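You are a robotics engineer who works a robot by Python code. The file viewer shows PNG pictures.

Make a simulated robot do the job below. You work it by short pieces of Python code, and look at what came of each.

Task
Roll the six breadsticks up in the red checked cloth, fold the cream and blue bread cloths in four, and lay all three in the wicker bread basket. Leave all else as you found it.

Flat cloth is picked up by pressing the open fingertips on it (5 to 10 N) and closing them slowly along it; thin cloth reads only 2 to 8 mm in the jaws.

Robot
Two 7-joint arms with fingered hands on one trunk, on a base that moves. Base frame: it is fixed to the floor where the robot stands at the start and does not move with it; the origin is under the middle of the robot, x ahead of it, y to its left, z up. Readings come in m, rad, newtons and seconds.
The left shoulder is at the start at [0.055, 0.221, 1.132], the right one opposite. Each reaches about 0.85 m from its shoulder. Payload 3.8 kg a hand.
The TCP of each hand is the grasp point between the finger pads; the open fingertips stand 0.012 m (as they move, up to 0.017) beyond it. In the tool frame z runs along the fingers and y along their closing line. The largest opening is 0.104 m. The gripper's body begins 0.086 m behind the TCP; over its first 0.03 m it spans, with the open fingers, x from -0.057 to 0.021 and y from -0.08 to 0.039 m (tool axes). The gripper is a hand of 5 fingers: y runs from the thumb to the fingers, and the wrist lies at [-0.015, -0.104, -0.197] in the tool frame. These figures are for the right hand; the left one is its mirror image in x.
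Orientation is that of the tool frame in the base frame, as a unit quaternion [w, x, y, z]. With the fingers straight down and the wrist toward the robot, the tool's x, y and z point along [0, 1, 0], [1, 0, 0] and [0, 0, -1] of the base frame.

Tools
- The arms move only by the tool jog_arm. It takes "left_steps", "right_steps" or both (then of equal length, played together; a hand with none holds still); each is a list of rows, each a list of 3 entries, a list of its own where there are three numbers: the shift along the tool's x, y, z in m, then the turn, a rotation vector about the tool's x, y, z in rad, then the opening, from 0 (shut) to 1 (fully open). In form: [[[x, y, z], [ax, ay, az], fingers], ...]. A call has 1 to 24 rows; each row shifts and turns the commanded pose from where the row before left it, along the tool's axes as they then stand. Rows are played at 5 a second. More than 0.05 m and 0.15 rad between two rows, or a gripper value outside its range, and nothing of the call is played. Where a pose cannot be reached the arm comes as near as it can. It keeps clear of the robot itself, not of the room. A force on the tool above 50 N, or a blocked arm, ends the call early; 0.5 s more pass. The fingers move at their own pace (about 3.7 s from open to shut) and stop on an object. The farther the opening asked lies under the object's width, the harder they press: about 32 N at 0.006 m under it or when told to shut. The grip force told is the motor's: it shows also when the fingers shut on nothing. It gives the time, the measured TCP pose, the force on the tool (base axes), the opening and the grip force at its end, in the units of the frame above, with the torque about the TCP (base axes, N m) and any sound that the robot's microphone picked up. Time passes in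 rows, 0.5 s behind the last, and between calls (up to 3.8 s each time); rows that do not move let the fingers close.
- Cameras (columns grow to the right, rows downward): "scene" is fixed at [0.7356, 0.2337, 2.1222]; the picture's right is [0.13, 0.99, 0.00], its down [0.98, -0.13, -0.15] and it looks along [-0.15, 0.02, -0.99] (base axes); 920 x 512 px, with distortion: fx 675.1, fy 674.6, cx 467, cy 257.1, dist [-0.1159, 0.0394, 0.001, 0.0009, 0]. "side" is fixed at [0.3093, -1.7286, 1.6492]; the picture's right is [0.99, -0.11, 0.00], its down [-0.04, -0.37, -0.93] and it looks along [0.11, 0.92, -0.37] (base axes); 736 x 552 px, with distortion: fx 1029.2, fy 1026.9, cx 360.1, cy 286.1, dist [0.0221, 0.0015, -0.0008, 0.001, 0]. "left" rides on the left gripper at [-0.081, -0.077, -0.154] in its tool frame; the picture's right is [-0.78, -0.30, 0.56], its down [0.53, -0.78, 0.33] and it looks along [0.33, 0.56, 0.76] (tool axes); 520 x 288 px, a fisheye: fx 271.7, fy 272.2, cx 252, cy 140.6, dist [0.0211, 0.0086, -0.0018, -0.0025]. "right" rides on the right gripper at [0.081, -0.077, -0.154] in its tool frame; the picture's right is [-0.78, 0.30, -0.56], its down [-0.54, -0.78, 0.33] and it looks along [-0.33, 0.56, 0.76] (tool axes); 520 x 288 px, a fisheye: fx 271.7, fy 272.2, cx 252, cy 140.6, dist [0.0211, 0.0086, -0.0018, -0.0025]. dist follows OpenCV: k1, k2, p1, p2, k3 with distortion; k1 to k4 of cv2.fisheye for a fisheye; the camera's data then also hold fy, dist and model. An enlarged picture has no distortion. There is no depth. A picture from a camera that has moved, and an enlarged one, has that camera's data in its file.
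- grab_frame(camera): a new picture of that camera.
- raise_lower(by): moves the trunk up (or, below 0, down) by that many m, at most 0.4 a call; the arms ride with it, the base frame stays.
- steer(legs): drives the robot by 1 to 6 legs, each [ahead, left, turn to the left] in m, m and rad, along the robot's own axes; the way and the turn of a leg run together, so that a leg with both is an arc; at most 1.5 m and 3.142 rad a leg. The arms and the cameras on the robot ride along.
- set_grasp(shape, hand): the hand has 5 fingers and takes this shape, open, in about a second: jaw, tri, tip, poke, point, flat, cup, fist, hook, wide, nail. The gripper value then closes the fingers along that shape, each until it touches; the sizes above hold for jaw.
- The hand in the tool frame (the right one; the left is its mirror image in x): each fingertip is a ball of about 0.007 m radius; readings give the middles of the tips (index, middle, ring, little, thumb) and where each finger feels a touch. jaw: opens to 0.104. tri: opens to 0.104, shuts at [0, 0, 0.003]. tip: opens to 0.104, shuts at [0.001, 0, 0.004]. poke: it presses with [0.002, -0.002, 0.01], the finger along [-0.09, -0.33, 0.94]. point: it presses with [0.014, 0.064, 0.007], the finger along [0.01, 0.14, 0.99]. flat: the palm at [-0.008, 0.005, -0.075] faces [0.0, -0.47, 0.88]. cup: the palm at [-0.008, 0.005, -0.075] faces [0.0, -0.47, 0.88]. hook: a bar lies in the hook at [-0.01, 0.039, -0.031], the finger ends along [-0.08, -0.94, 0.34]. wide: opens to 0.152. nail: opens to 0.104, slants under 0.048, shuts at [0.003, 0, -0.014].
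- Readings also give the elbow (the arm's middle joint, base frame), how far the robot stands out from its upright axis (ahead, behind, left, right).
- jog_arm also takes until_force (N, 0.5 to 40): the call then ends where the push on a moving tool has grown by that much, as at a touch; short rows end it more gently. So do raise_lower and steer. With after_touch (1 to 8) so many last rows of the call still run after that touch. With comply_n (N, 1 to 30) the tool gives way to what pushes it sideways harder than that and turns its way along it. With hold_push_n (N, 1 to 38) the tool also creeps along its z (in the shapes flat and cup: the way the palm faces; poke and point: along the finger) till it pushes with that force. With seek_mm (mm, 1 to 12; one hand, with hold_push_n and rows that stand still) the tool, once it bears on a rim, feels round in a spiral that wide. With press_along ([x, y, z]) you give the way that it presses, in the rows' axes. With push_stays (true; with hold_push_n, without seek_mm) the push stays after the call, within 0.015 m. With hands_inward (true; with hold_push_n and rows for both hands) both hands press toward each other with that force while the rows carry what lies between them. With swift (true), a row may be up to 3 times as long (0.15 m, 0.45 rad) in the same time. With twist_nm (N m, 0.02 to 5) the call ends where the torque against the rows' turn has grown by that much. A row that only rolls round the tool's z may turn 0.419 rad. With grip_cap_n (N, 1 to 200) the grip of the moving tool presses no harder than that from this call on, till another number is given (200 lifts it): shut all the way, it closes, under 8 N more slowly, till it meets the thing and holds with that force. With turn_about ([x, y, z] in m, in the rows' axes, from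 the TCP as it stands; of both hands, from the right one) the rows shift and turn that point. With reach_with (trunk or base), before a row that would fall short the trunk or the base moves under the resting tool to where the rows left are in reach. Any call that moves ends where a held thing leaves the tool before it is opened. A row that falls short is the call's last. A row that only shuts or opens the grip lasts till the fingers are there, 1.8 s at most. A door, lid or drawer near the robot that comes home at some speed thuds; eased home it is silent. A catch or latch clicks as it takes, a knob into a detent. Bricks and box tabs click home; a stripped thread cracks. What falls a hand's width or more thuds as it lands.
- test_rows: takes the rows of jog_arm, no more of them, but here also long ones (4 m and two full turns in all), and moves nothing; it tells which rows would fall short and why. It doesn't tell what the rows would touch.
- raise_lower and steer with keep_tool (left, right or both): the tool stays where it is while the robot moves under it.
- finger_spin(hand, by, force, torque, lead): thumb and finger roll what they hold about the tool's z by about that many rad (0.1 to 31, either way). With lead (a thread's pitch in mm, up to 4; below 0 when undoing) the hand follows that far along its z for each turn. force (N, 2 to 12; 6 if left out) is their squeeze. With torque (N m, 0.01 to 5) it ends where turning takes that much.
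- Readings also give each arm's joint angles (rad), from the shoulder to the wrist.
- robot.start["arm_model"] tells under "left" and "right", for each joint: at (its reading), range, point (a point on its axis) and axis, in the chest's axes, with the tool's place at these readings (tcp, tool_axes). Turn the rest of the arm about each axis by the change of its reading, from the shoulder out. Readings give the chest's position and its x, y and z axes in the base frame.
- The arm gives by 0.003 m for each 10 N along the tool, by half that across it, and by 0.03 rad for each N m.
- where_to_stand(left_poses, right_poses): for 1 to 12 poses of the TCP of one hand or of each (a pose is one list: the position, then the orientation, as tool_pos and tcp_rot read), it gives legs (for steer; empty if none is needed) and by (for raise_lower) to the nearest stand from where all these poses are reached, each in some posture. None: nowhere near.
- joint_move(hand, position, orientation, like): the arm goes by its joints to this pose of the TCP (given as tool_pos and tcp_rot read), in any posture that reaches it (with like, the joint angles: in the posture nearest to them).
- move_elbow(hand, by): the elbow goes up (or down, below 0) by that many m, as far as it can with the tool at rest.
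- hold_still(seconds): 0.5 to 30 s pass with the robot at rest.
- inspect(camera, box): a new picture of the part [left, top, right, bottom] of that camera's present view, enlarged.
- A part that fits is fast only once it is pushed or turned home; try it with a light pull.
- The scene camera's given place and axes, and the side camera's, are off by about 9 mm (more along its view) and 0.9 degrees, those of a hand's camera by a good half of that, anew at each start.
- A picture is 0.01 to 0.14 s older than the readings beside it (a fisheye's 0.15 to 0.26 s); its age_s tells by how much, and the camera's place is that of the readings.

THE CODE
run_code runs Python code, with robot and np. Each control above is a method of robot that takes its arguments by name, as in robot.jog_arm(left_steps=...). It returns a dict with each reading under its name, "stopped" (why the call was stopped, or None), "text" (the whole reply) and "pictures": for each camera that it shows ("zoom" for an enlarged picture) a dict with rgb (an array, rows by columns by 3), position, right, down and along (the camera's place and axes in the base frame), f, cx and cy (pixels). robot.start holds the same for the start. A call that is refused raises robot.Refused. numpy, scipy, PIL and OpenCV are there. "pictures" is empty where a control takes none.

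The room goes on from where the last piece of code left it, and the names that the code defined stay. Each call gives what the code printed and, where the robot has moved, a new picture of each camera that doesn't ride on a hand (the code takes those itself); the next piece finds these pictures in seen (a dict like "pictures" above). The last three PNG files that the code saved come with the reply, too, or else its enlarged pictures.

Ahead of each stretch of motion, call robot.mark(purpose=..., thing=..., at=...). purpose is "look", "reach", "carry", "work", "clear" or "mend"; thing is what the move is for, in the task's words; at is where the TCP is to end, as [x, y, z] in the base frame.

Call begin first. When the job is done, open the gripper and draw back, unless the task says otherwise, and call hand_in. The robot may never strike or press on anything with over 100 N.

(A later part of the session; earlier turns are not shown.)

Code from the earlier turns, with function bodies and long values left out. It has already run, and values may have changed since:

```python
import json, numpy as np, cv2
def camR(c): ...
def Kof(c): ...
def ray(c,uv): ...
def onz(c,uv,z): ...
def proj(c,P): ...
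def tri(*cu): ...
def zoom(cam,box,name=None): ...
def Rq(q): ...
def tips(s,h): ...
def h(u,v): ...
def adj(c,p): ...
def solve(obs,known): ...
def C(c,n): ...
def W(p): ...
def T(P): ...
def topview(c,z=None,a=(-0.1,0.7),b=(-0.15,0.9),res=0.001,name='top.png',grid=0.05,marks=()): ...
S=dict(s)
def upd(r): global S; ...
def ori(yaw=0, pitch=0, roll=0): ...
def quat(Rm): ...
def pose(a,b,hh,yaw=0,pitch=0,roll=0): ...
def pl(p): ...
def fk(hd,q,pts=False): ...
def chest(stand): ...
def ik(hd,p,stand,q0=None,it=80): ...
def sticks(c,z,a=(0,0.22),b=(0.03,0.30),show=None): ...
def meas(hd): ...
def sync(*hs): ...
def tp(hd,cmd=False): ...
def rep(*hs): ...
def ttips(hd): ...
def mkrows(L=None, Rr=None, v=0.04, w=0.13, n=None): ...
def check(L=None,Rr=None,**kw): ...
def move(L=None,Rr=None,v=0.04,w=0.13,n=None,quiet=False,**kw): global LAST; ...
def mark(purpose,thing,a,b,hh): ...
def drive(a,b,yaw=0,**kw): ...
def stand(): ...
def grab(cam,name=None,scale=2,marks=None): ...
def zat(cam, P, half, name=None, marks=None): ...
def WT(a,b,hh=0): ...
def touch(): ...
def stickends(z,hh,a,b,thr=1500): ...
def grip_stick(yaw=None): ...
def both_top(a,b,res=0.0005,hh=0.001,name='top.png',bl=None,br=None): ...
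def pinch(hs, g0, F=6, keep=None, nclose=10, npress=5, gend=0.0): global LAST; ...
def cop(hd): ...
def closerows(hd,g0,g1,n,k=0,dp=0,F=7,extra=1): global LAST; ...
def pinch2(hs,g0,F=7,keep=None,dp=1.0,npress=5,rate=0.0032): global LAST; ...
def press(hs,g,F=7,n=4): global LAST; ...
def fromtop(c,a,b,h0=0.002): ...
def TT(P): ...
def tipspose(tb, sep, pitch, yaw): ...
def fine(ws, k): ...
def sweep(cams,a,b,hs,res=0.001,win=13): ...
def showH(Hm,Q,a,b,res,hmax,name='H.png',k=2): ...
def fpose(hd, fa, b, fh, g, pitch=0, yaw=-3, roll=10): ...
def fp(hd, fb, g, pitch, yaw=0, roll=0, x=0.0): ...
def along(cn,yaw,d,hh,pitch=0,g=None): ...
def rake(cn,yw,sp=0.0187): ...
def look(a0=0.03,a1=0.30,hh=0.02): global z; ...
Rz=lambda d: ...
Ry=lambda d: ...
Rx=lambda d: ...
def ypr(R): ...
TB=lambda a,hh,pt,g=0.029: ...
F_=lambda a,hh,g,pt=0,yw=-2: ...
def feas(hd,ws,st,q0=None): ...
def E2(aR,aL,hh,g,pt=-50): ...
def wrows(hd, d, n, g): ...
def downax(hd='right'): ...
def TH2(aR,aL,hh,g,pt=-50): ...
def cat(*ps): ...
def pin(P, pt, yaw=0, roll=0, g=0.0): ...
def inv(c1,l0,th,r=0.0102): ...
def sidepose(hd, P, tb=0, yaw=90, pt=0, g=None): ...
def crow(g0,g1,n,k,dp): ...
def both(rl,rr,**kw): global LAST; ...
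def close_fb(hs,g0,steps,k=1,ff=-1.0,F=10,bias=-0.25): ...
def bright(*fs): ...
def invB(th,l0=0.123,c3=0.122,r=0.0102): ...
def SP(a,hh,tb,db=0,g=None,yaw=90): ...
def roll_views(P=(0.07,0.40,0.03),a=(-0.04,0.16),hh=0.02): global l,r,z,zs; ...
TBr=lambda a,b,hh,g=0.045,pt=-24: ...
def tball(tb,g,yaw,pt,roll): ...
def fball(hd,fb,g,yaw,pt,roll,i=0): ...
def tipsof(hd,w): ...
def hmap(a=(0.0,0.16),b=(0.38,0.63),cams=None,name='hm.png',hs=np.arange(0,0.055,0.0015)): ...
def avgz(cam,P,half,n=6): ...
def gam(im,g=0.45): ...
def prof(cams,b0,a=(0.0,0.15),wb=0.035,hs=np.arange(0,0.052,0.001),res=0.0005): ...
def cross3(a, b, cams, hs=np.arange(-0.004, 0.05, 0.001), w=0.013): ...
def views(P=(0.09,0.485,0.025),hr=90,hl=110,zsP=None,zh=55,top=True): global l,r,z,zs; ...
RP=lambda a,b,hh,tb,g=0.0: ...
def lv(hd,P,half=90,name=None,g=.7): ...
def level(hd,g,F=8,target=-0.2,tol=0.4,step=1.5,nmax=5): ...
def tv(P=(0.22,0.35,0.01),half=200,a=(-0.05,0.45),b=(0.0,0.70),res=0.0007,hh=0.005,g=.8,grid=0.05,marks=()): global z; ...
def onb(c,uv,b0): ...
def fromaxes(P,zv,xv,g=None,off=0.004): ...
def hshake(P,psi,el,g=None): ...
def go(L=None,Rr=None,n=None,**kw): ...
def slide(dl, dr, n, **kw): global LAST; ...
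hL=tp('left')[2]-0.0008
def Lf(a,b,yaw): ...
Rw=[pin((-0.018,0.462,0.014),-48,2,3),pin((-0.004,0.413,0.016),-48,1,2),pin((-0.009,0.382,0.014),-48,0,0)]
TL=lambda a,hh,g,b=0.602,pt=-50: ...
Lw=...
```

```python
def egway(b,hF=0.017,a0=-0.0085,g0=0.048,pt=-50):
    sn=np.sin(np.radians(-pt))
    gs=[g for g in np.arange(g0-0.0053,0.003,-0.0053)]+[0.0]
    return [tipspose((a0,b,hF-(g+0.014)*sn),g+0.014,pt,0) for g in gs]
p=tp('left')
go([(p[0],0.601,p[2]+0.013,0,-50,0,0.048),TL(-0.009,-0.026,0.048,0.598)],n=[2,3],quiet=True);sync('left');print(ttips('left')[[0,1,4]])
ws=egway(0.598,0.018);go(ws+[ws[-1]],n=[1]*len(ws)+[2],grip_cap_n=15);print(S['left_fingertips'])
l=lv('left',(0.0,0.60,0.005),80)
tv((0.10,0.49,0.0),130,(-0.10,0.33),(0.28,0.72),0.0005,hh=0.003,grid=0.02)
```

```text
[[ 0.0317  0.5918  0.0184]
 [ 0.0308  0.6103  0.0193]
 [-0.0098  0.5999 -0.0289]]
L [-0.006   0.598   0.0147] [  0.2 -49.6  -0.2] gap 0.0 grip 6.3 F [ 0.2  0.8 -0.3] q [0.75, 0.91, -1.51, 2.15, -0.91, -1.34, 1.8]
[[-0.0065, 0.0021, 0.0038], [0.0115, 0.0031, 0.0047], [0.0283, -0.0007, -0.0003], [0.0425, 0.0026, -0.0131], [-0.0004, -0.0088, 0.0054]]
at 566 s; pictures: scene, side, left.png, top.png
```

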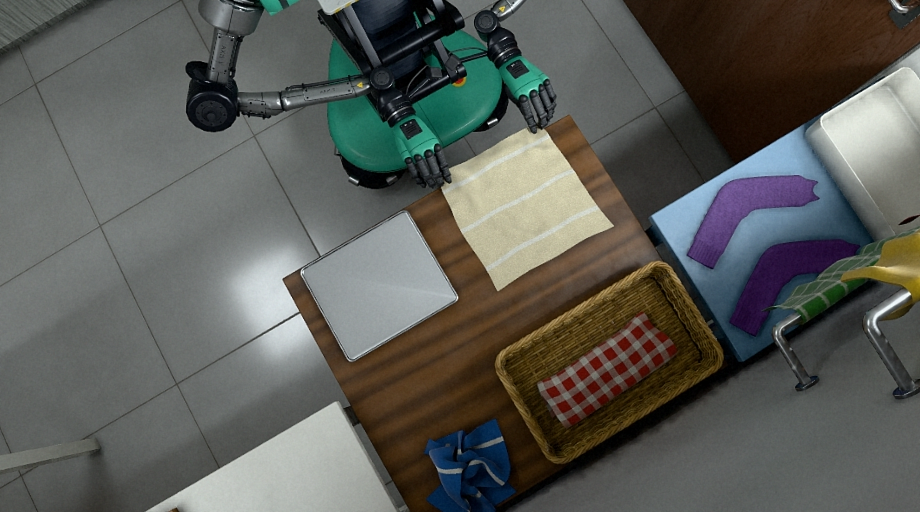

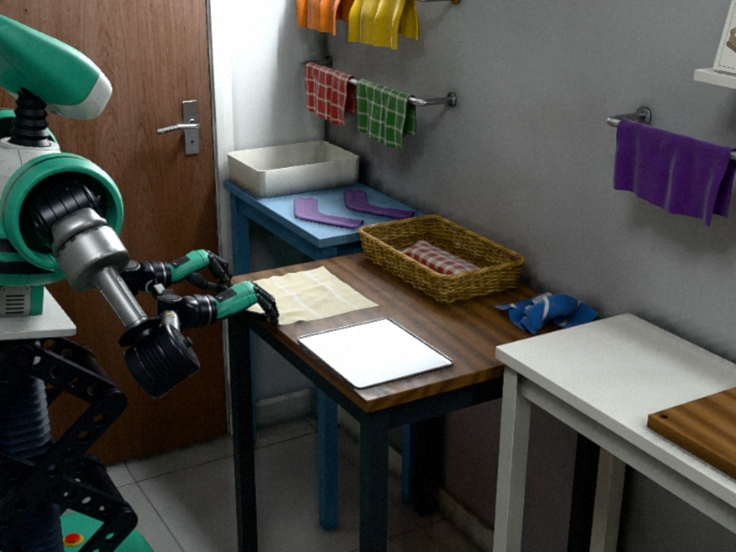

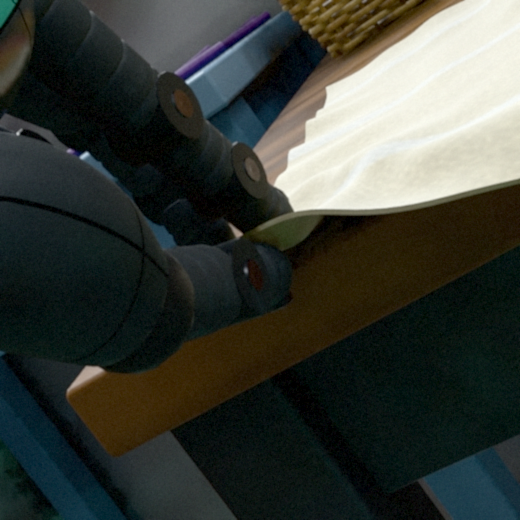

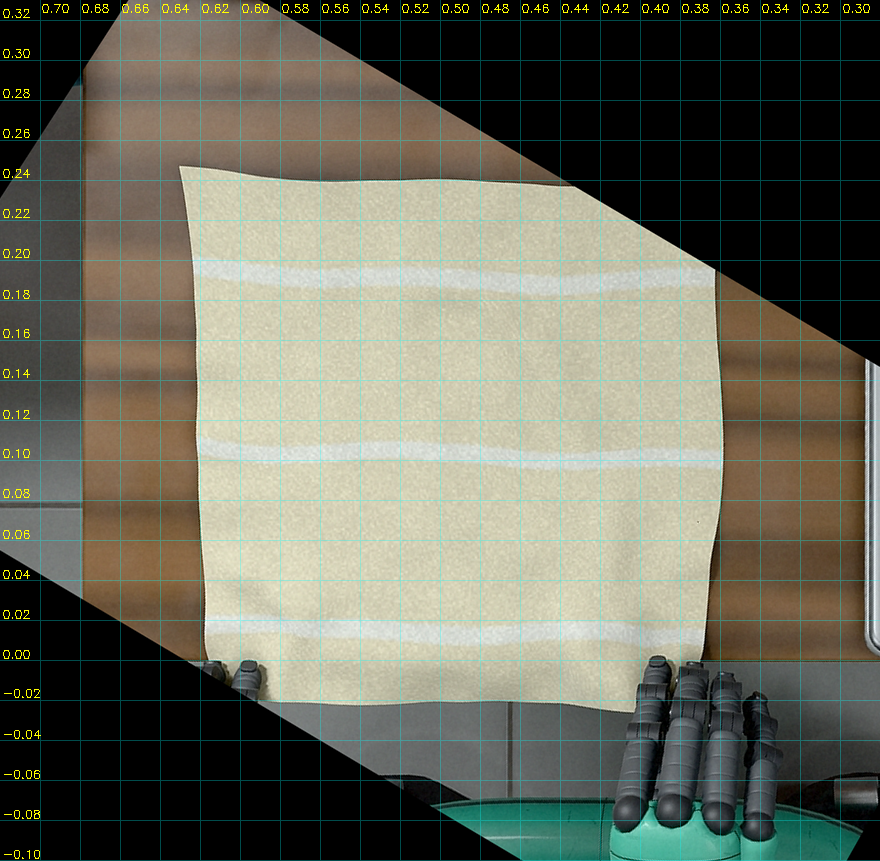

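```python
mark('work','cream bread cloth, first fold',0.215,0.49,0.018)
Lw=[pin((0.015,0.599,0.055),-42),pin((0.09,0.602,0.09),-25),pin((0.165,0.604,0.068),-10),pin((0.214,0.605,0.028),0)]
Rw=[pin((0.012,0.380,0.055),-42),pin((0.084,0.378,0.09),-25),pin((0.156,0.376,0.068),-10),pin((0.203,0.375,0.028),0)]
go(Lw,Rw,n=[3,4,4,4])
tv((0.17,0.49,0.0),130,(0.0,0.33),(0.28,0.72),0.0005,hh=0.008,grid=0.02)
l=lv('left',(0.22,0.59,0.01),100);r=lv('right',(0.21,0.39,0.01),100)
```

```text
L [0.2147 0.606  0.0329] [ 0.1  0.1 -0.1] gap 0.0 grip 15.0 F [0.  0.5 0.4] q [1.33, 0.43, -1.19, 1.15, 0.74, -1.1, 0.75]
R [0.204  0.3756 0.0323] [0.1 0.  0. ] gap 0.0 grip 15.0 F [-0.1  0.1 -0.2] q [1.17, 0.34, -0.93, 1.2, 0.53, -1.21, 0.67]
at 570 s; pictures: scene, side, top.png, left.png, right.png
```

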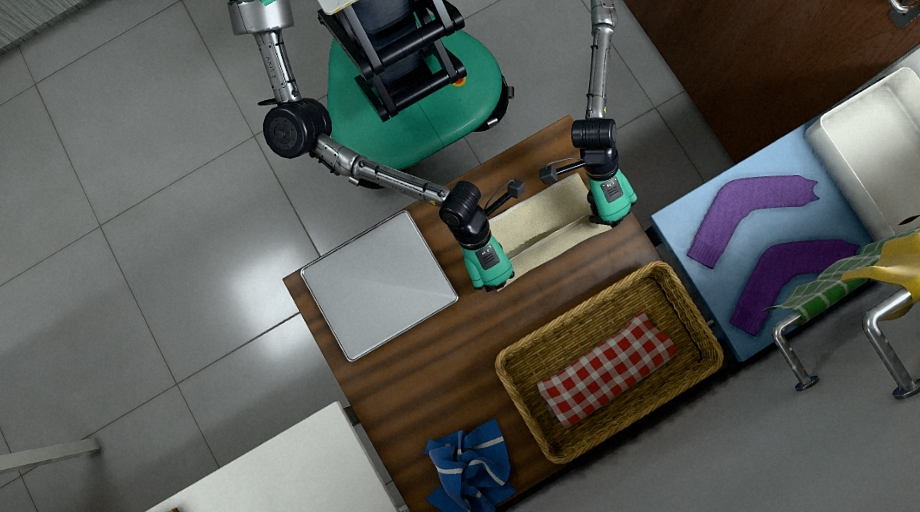

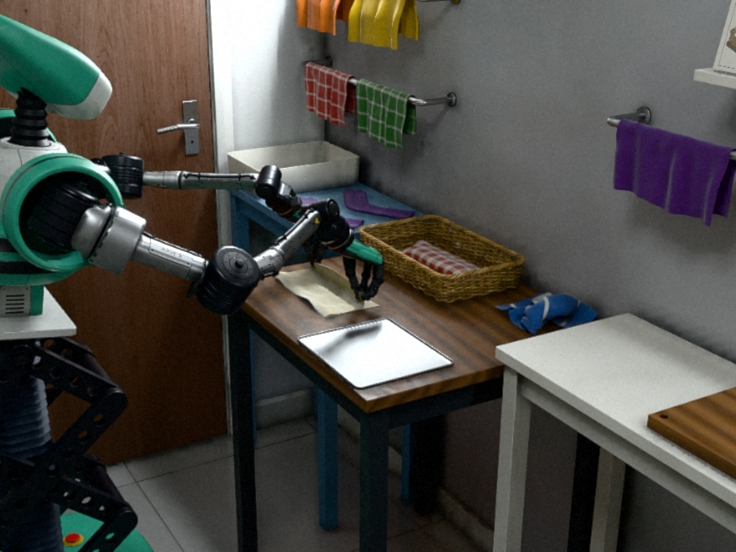

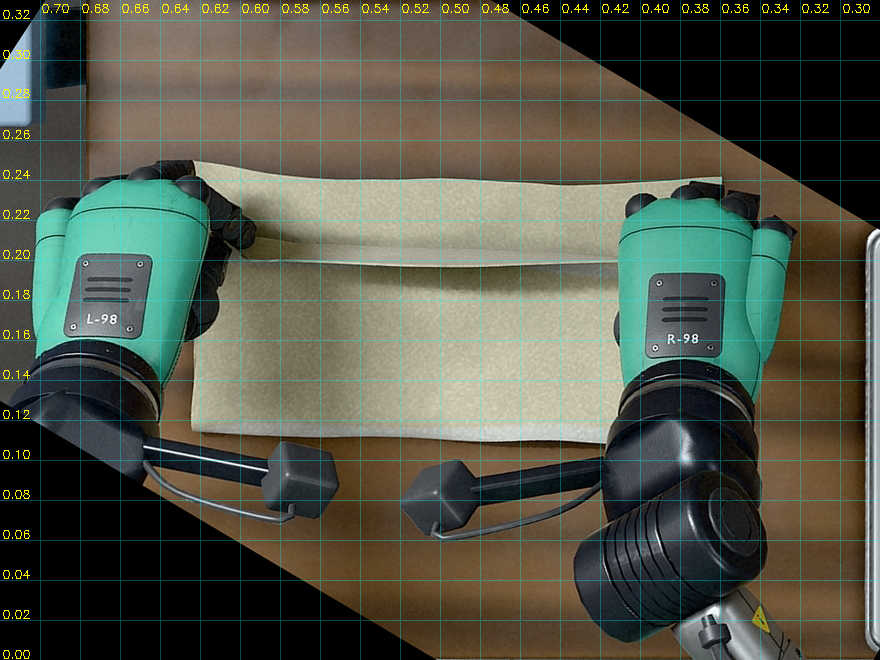

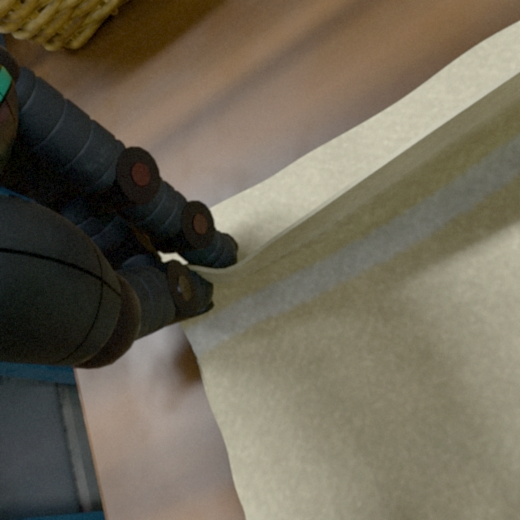

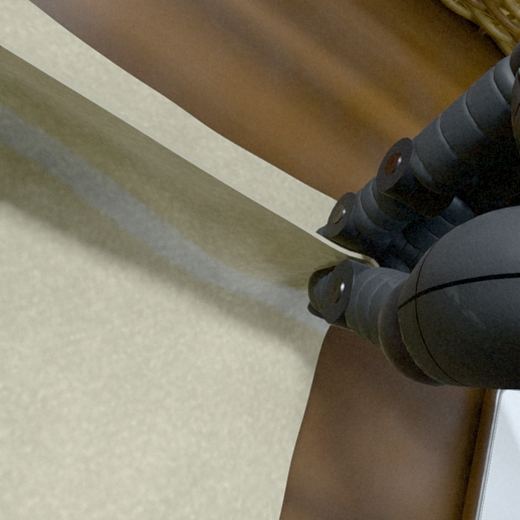

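```python
def rel(a,b,dh=0.0): return [pin((a,b,0.019+dh),15),tball((a-0.004,b,0.022+dh),0.03,0,8,0),tball((a+0.01,b,0.022+dh),0.04,0,-4,0),tball((a+0.03,b,0.024+dh),0.04,0,-12,0),tball((a+0.03,b,0.06),0.04,0,-14,0)]
go(rel(0.219,0.605),rel(0.209,0.375,-0.002),n=[3,4,3,3,2])
tv((0.17,0.49,0.0),130,(0.0,0.33),(0.28,0.72),0.0005,hh=0.008,grid=0.02)
l=lv('left',(0.22,0.55,0.01),130);r=lv('right',(0.21,0.43,0.01),130)
```

```text
L [0.2752 0.6068 0.0692] [  0.3 -13.9  -0.2] gap 0.038 grip 0.0 F [-0.2  0.5  0.1] q [1.37, 0.38, -1.22, 1.05, 0.58, -0.89, 0.83]
R [0.2649 0.376  0.0689] [ -0.1 -13.7  -0.1] gap 0.0377 grip 0.0 F [ 0.3 -0.1 -0.3] q [1.23, 0.3, -0.96, 1.09, 0.39, -0.99, 0.73]
at 574 s; pictures: scene, side, top.png, left.png, right.png
```

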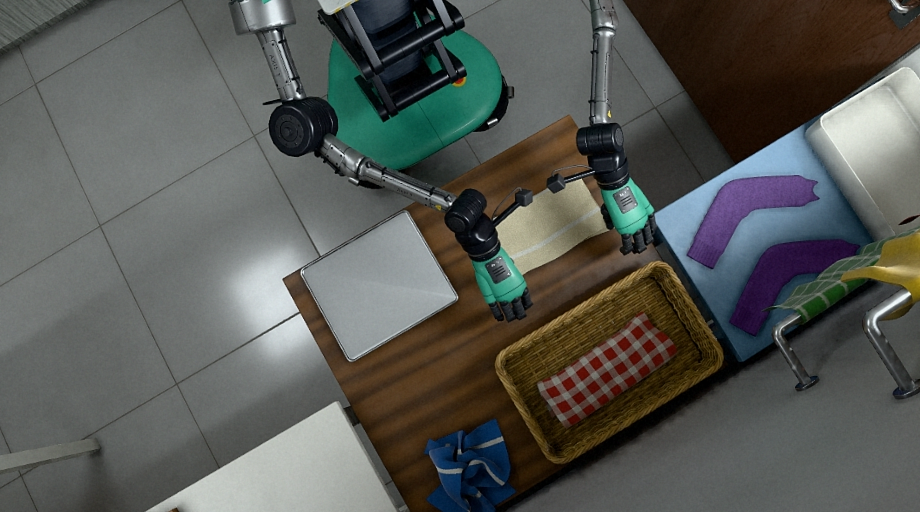

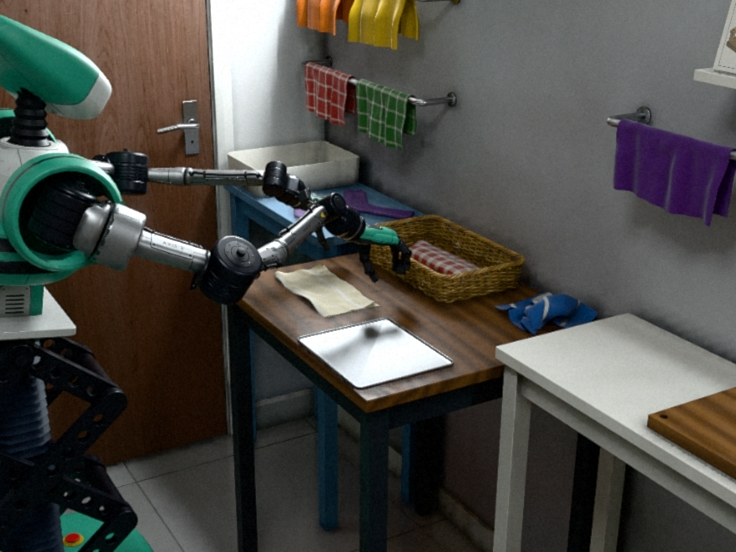

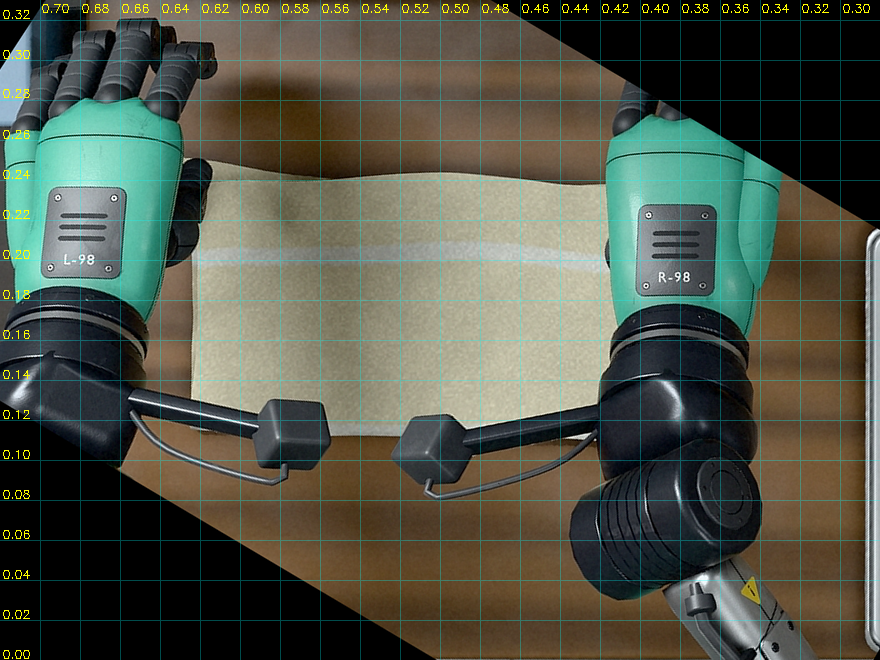

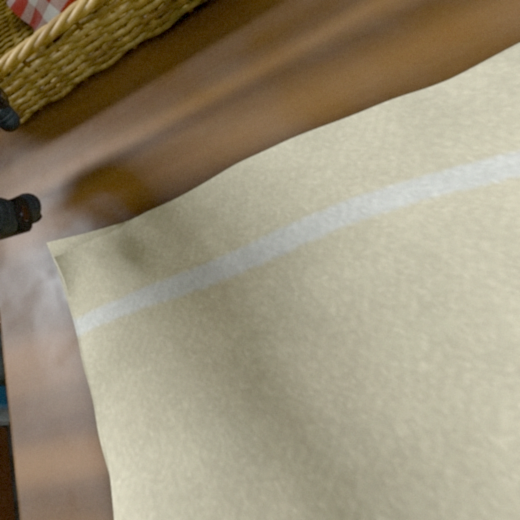

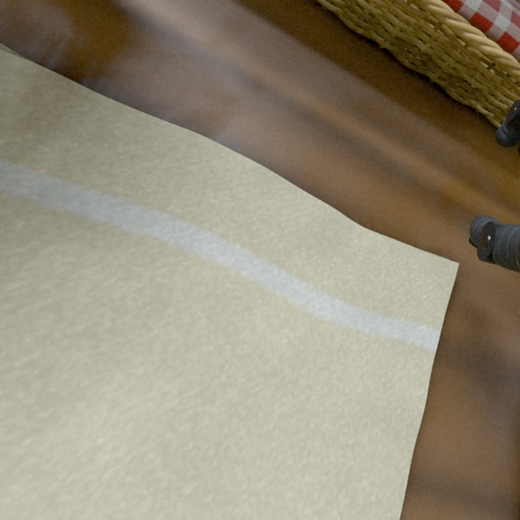

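```python
mark('reach','cream bread cloth',0.178,0.493,0.014)
Lw=[(0.20,0.67,0.12,-5,-15,0,0.04),(0.12,0.73,0.15,-10,-15,0),(0.11,0.735,0.15,-10,-15,0)]
Rw=[(0.22,0.42,0.085,45,-6,0,0.104),(0.18,0.488,0.05,86,0,0),(0.178,0.493,0.02,88,0,0)]
go(Lw,Rw,n=[6,6,3],grip_cap_n=15)
press(['right'],0.104,F=6,n=4)
```

```text
Traceback (most recent call last):
  File "code207", line 4, in <module>
    go(Lw,Rw,n=[6,6,3],grip_cap_n=15)
    ~~^^^^^^^^^^^^^^^^^^^^^^^^^^^^^^^
  File "code192", line 4, in go
    if 'every row is in reach' not in t: raise RuntimeError(t.split('fingertips at')[0])
                                         ^^^^^^^^^^^^^^^^^^^^^^^^^^^^^^^^^^^^^^^^^^^^^^^
RuntimeError: right hand would fall short: row 13, 14, 15, 16 (row 13: the arm is stretched; short by 0.008 m and 0.052 rad; the last pose is in reach with the trunk moved by -0.15 m; with reach_with the robot looks for a place from which the rows are in reach)
left
at 574 s; pictures: scene, side
```

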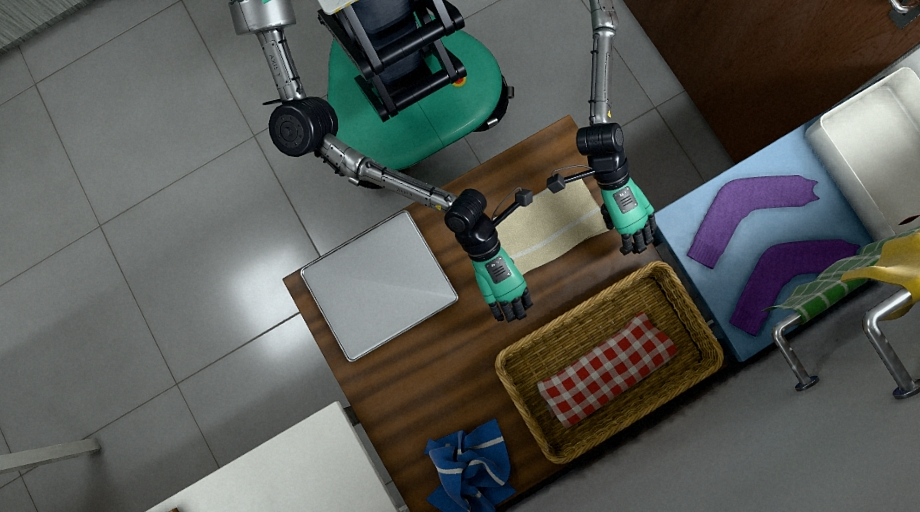

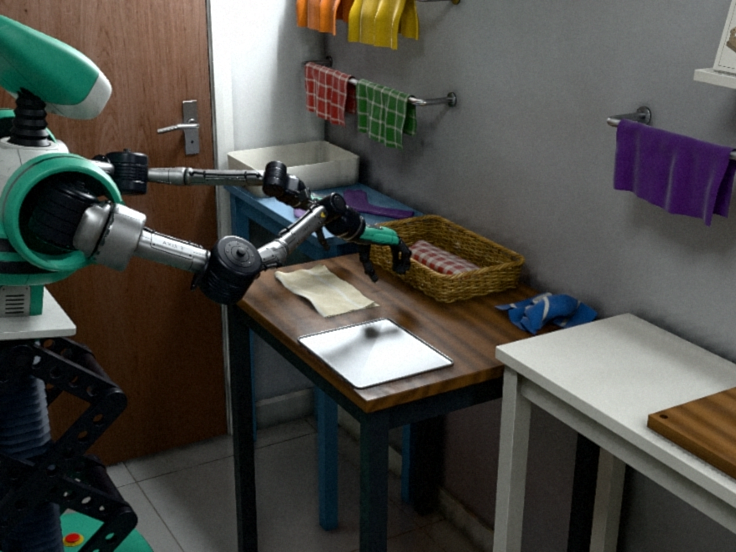

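```python
Rw=[(0.22,0.42,0.085,35,-6,0,0.104),(0.178,0.485,0.05,63,0,0),(0.174,0.488,0.02,65,0,0)]
rot=[(0.16,0.488,0.015,35,0,0),(0.135,0.488,0.015,5,0,0),(0.106,0.488,0.015,-23,0,0)]
check(Rr=Rw+rot,n=[4,4,2,4,4,4])
```

```text
26 rows: every row is in reach
right
at 574 s; pictures: scene, side
```

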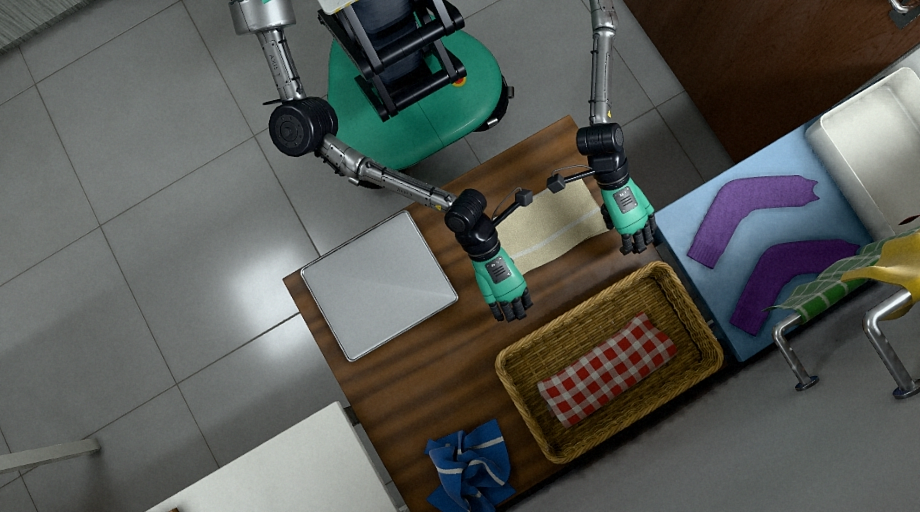

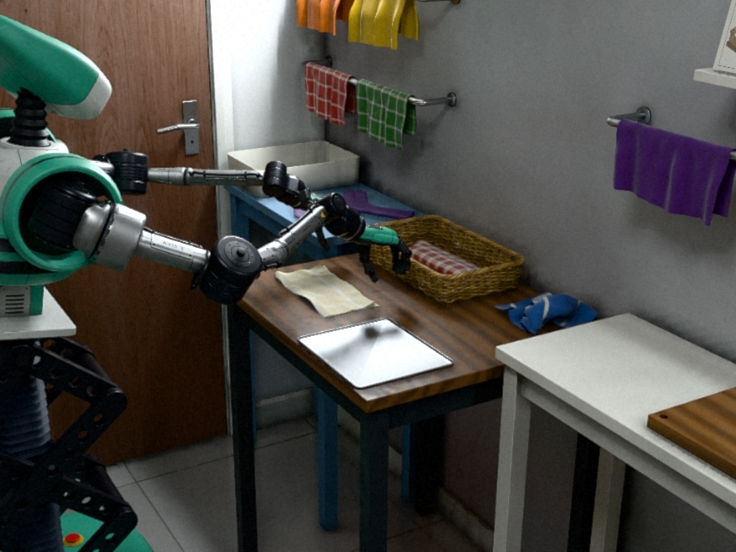

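```python
Rw[1]=(0.178,0.485,0.05,63,-1,0);Rw[2]=(0.174,0.488,0.02,65,-1,0)
go(Lw,Rw,n=[5,5,3])
press(['right'],0.104,F=6,n=4);level('right',0.104,F=6,target=0,tol=0.7,step=1.0)
```

```text
L [0.11   0.7364 0.1493] [ -9.9 -14.8   0. ] gap 0.038 grip 0.1 F [0.  0.3 0.1] q [1.27, 1.21, -1.1, 1.96, 0.91, -0.91, 0.7]
R [0.1739 0.4892 0.0198] [65.  -0.7  0.2] gap 0.0959 grip 0.0 F [ 0.2  0.  -0.4] q [1.28, 0.13, -0.95, 0.8, 1.29, -1.1, -0.72]
R [0.1749 0.489  0.0132] [64.9 -1.3  0. ] gap 0.0957 grip 0.0 F [ 0.1 -1.6  4.6] q [1.27, 0.13, -0.94, 0.79, 1.29, -1.08, -0.74]
[-0.017   0.0724  0.0016] [[0.0062, 0.0593, 0.0027], [-0.0105, 0.0585, 0.0038], [-0.0266, 0.0601, 0.0004], [-0.044, 0.0571, -0.0185], [-0.0006, -0.0589, 0.0011]]
[]
R [0.1746 0.4896 0.0128] [64.9 -1.8 -0.3] gap 0.0946 grip 0.1 F [-0.2 -0.7  4.9] q [1.26, 0.13, -0.94, 0.8, 1.29, -1.07, -0.74]
[]
[array([-0.0058,  0.0084,  0.0003])]
at 579 s; pictures: scene, side
```

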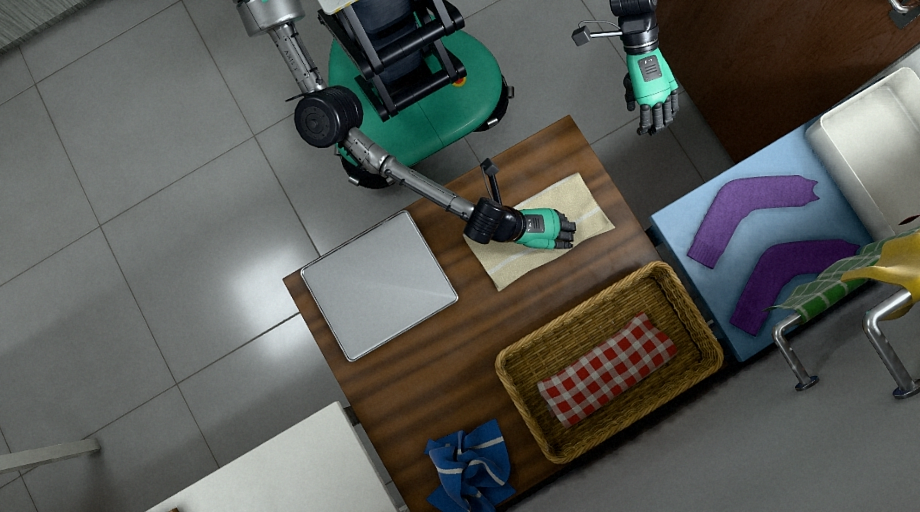

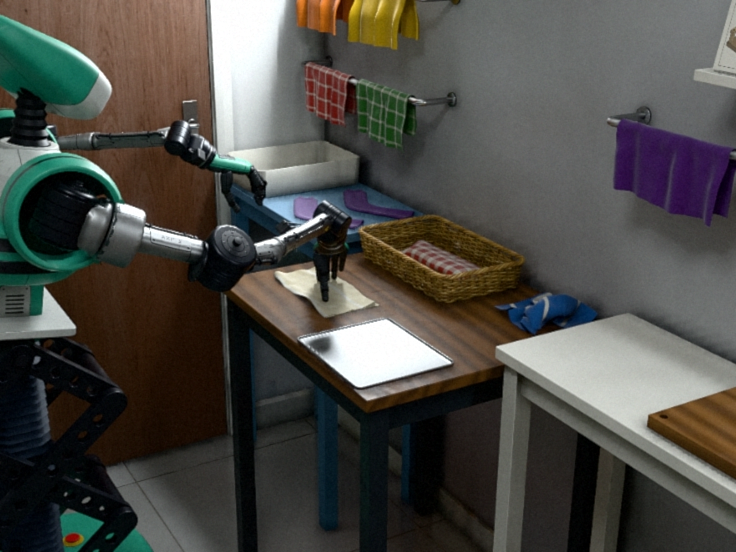

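```python
mark('work','cream bread cloth',0.104,0.49,0.013)
p=tp('right')
rot=[(0.163,0.489,p[2],35,p[4],p[5]),(0.138,0.49,p[2],5,p[4],p[5]),(0.104,0.49,p[2],-23.6,p[4],p[5])]
go(Rr=rot,n=[5,5,5],hold_push_n=5);print(cop('right'))
tv((0.12,0.49,0.0),130,(-0.08,0.30),(0.30,0.70),0.0005,hh=0.005,grid=0.02)
l=lv('left',(0.1,0.49,0.0),130);r=lv('right',(0.05,0.49,0.0),150)
```

```text
R [0.1042 0.4893 0.0119] [-23.4  -1.2  -0.4] gap 0.0915 grip 0.1 F [ 0.6 -1.9  6. ] q [1.03, 0.1, -1.03, 1.39, 0.13, -1.66, 1.3]
[ 0.003  -0.0517 -0.0011]
at 583 s; pictures: scene, side, top.png, left.png, right.png
```

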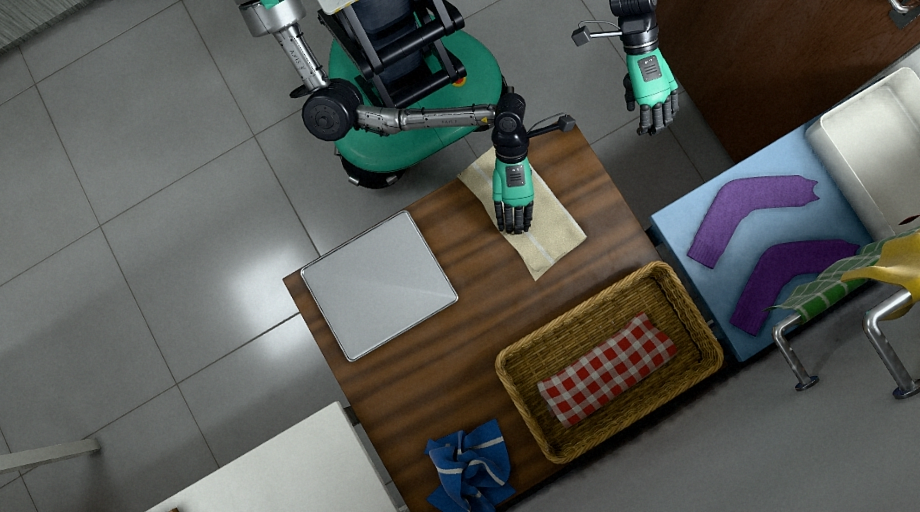

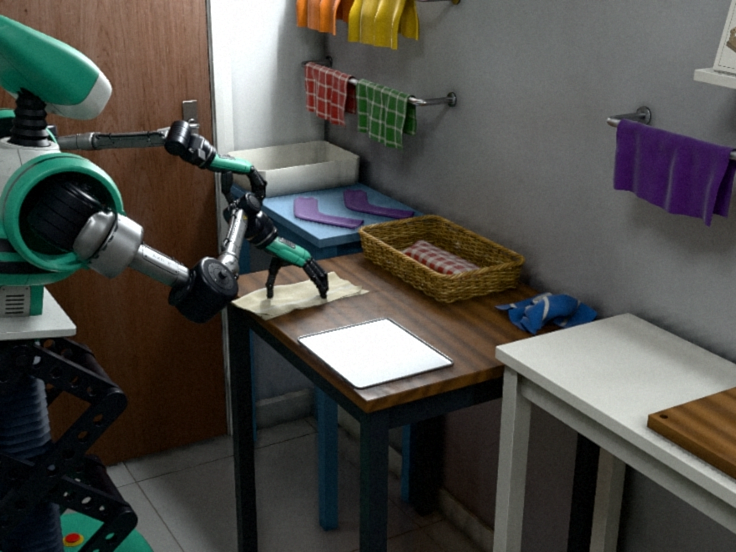

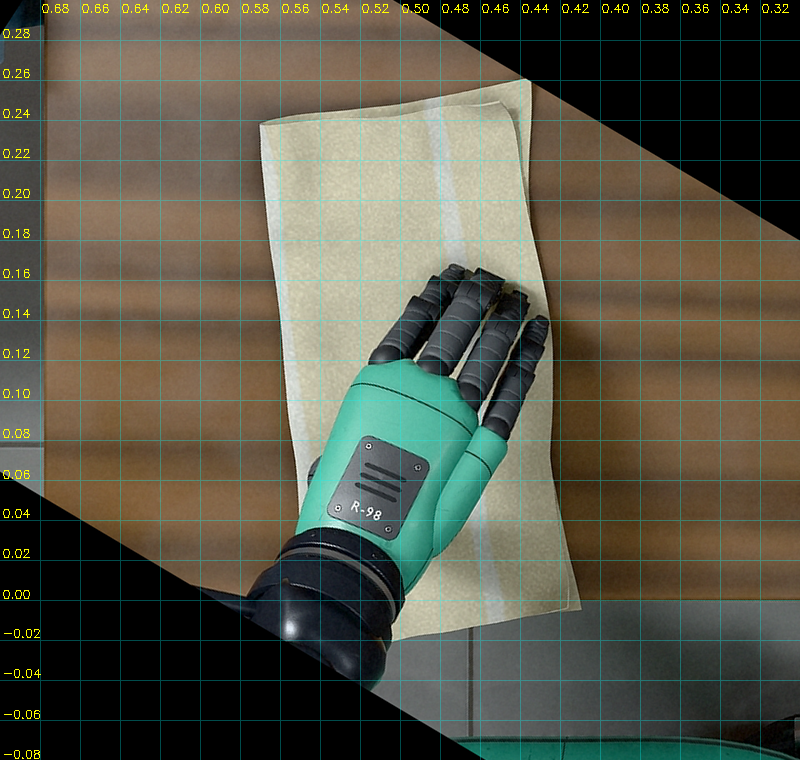

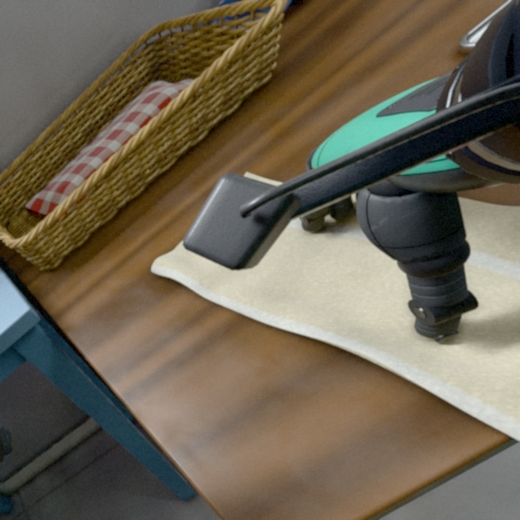

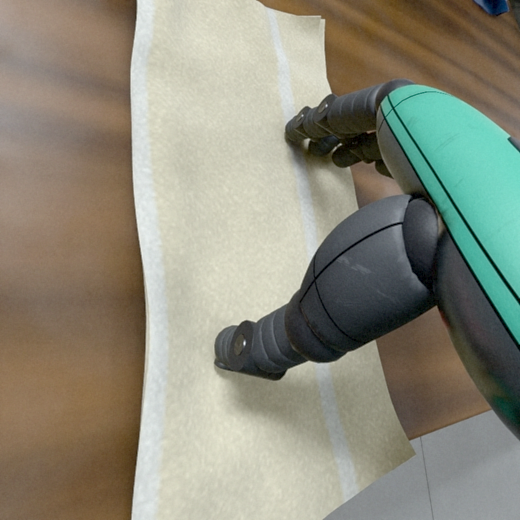

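```python
p=tp('right')
go(Rr=[(0.094,0.487,p[2],-30.5,p[4]+0.5,p[5])],n=[3],hold_push_n=5);print(cop('right'))
tv((0.12,0.49,0.0),130,(-0.08,0.30),(0.30,0.70),0.0005,hh=0.005,grid=0.02)
l=lv('left',(0.0,0.49,0.0),100)
```

```text
R [0.0941 0.4871 0.0115] [-30.3  -0.7  -0.1] gap 0.0915 grip 0.1 F [ 1.4 -0.4  4. ] q [1.02, 0.07, -1.02, 1.39, 0.09, -1.74, 1.4]
[-0.0023 -0.0375 -0.0004]
at 587 s; pictures: scene, side, top.png, left.png
```

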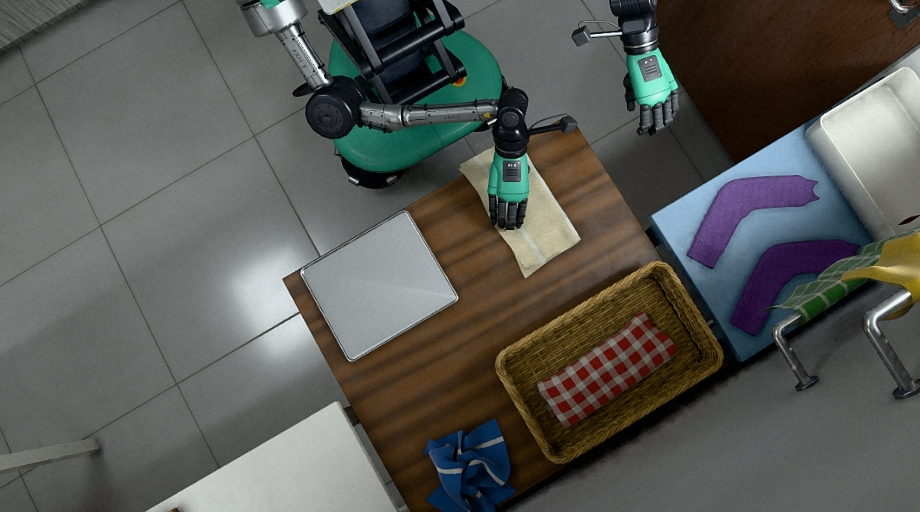

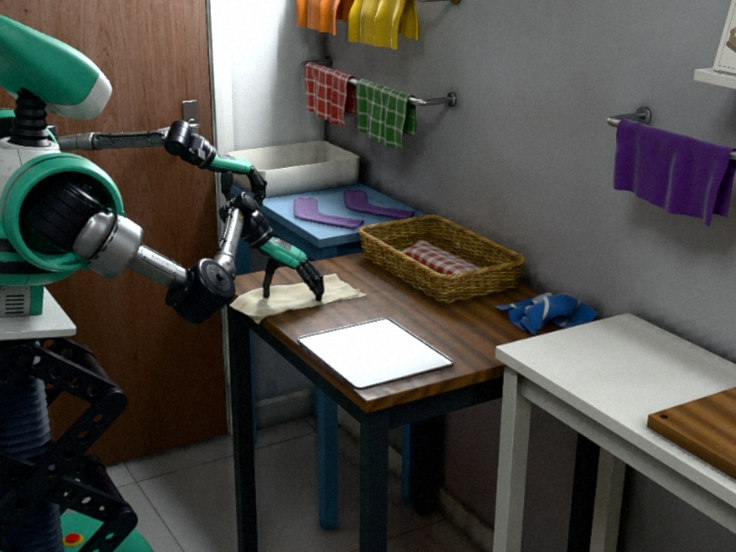

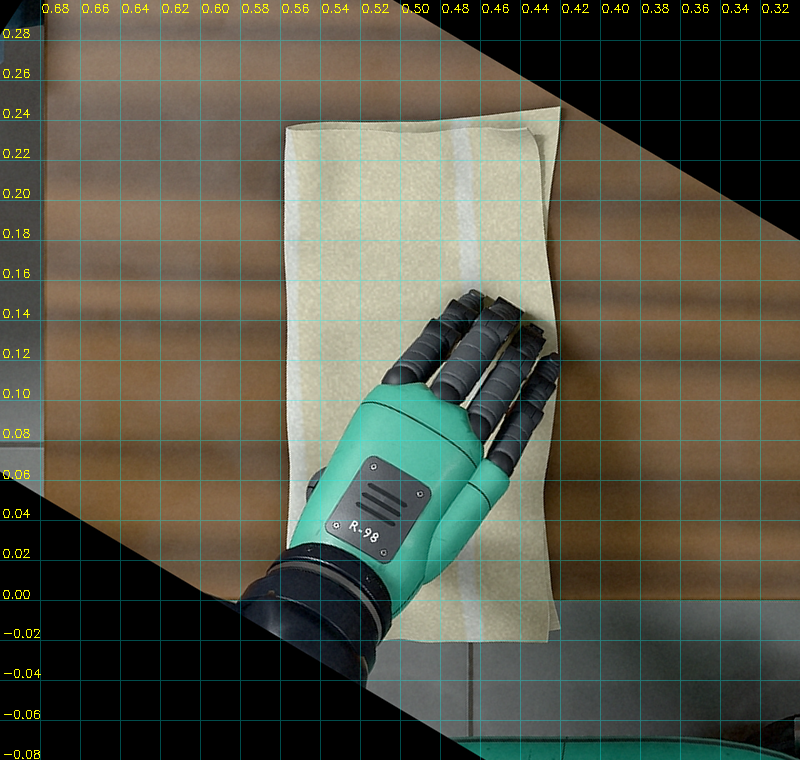

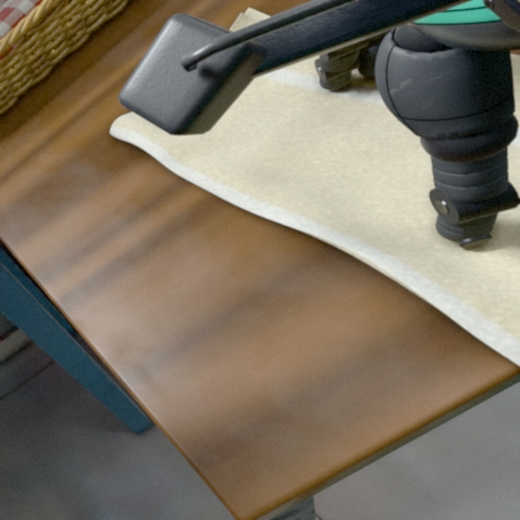

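```python
mark('reach','end of the folded cream bread cloth',-0.005,0.482,0.012)
p=tp('right');bG=0.482
Rw=[(p[0]-0.002,p[1],0.04,-28,-3,0,0.08),(0.03,0.484,0.06,-8,-30,0,0.054),TL(-0.044,-0.002,0.054,bG),TL(-0.038,-0.031,0.054,bG)]
go(Rr=Rw,n=[2,5,4,2]);sync('right');print(ttips('right')[[0,1,4]])
r=lv('right',(0.0,bG,-0.005),90)
```

```text
R [-0.0189  0.482  -0.0059] [ -0.3 -50.   -0.3] gap 0.0546 grip 0.0 F [ 0.3 -0.5 -0.4] q [0.83, 0.49, -1.67, 1.92, -0.89, -1.56, 1.73]
[[ 0.0055  0.4874  0.0173]
 [ 0.0061  0.4708  0.0173]
 [-0.0392  0.4817 -0.0346]]
at 590 s; pictures: scene, side, right.png
```

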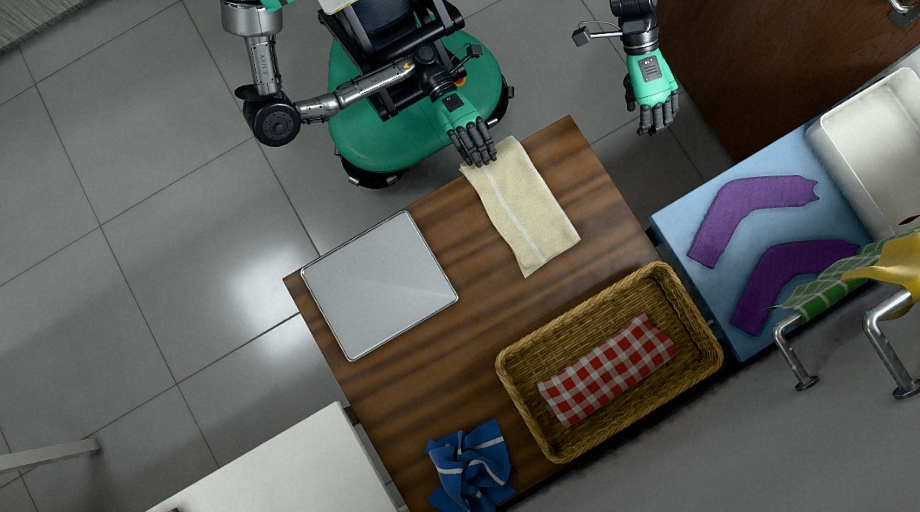

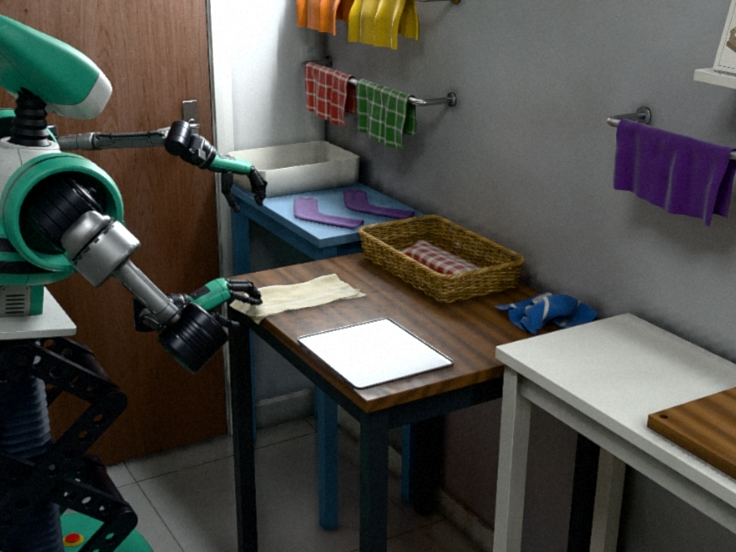

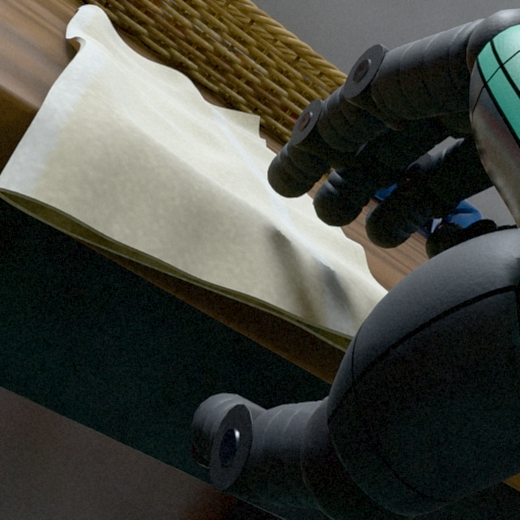

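```python
ws=[TL(-0.009,-0.030,0.054,bG)]+egway(bG,0.020,g0=0.054)
go(Rr=ws+[ws[-1]],n=[3]+[1]*(len(ws)-1)+[3],grip_cap_n=15);print(S['right_fingertips'])
r=lv('right',(0.0,bG,0.005),90)
```

```text
R [-0.006   0.4822  0.017 ] [  0.1 -50.1  -0.3] gap 0.0 grip 15.0 F [ 0.2 -0.3 -0.4] q [0.87, 0.51, -1.64, 1.97, -0.83, -1.54, 1.69]
[[0.0057, 0.0053, 0.0047], [-0.011, 0.0046, 0.0049], [-0.0266, -0.0005, 0.0006], [-0.0427, 0.0008, -0.0124], [-0.0004, -0.009, 0.0039]]
at 594 s; pictures: scene, side, right.png
```

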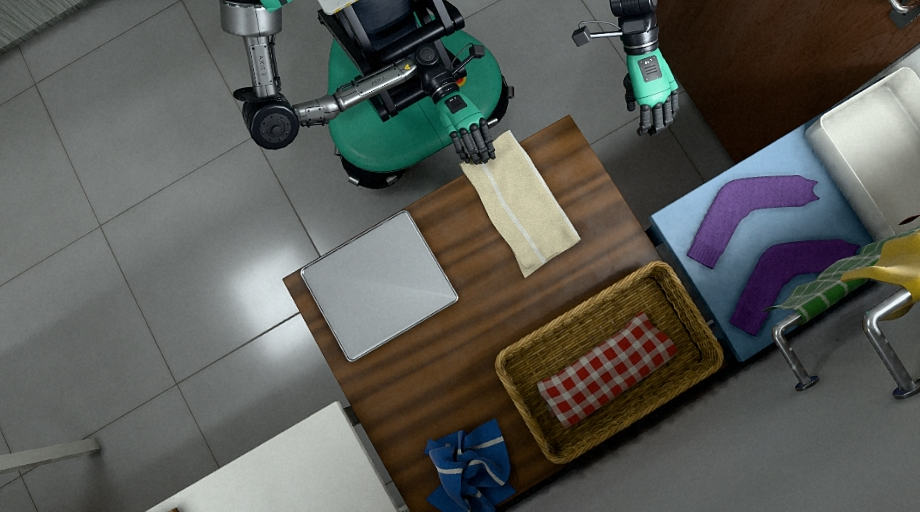

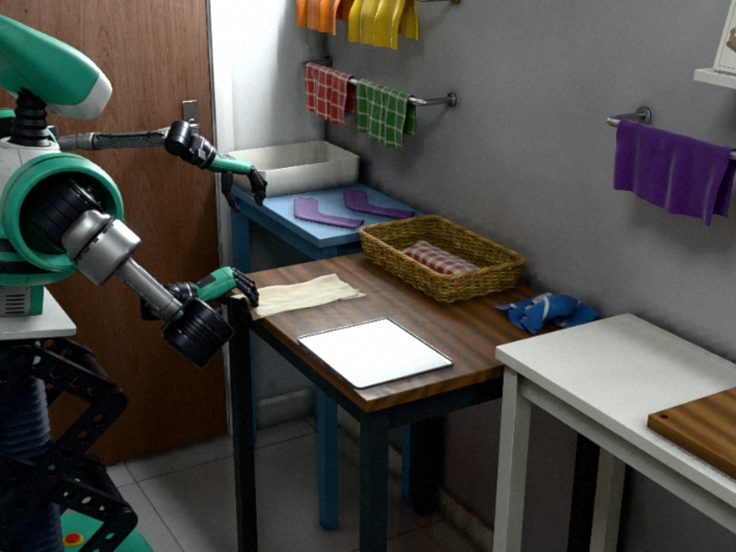

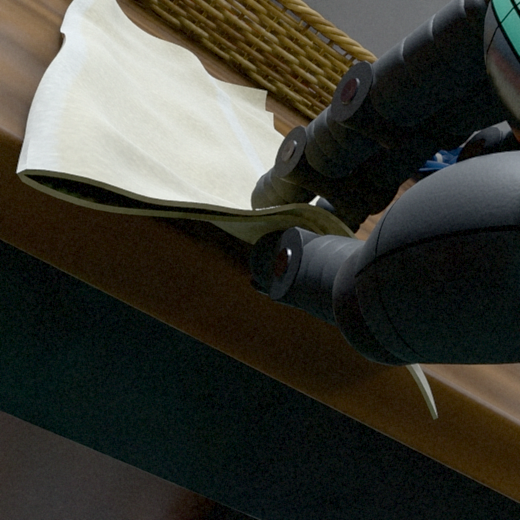

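```python
mark('work','cream bread cloth, second fold',0.21,0.482,0.024)
Rw=[pin((0.012,bG,0.06),-42),pin((0.08,bG,0.10),-24),pin((0.15,bG,0.088),-8),pin((0.192,bG,0.05),3)]
go(Rr=Rw,n=[3,4,4,3])
tv((0.17,0.49,0.0),110,(0.02,0.30),(0.36,0.64),0.0004,hh=0.008,grid=0.02)
r=lv('right',(0.19,0.50,0.02),110);zs=lv('side',(0.18,0.47,0.02),60,'zs.png')
```

```text
R [0.1931 0.4831 0.0547] [ 0.1  3.2 -0.2] gap 0.0 grip 14.9 F [-0.1  0.3  0.2] q [1.31, 0.09, -1.05, 1.02, 0.55, -1.3, 0.79]
at 597 s; pictures: scene, side, top.png, right.png, zs.png
```

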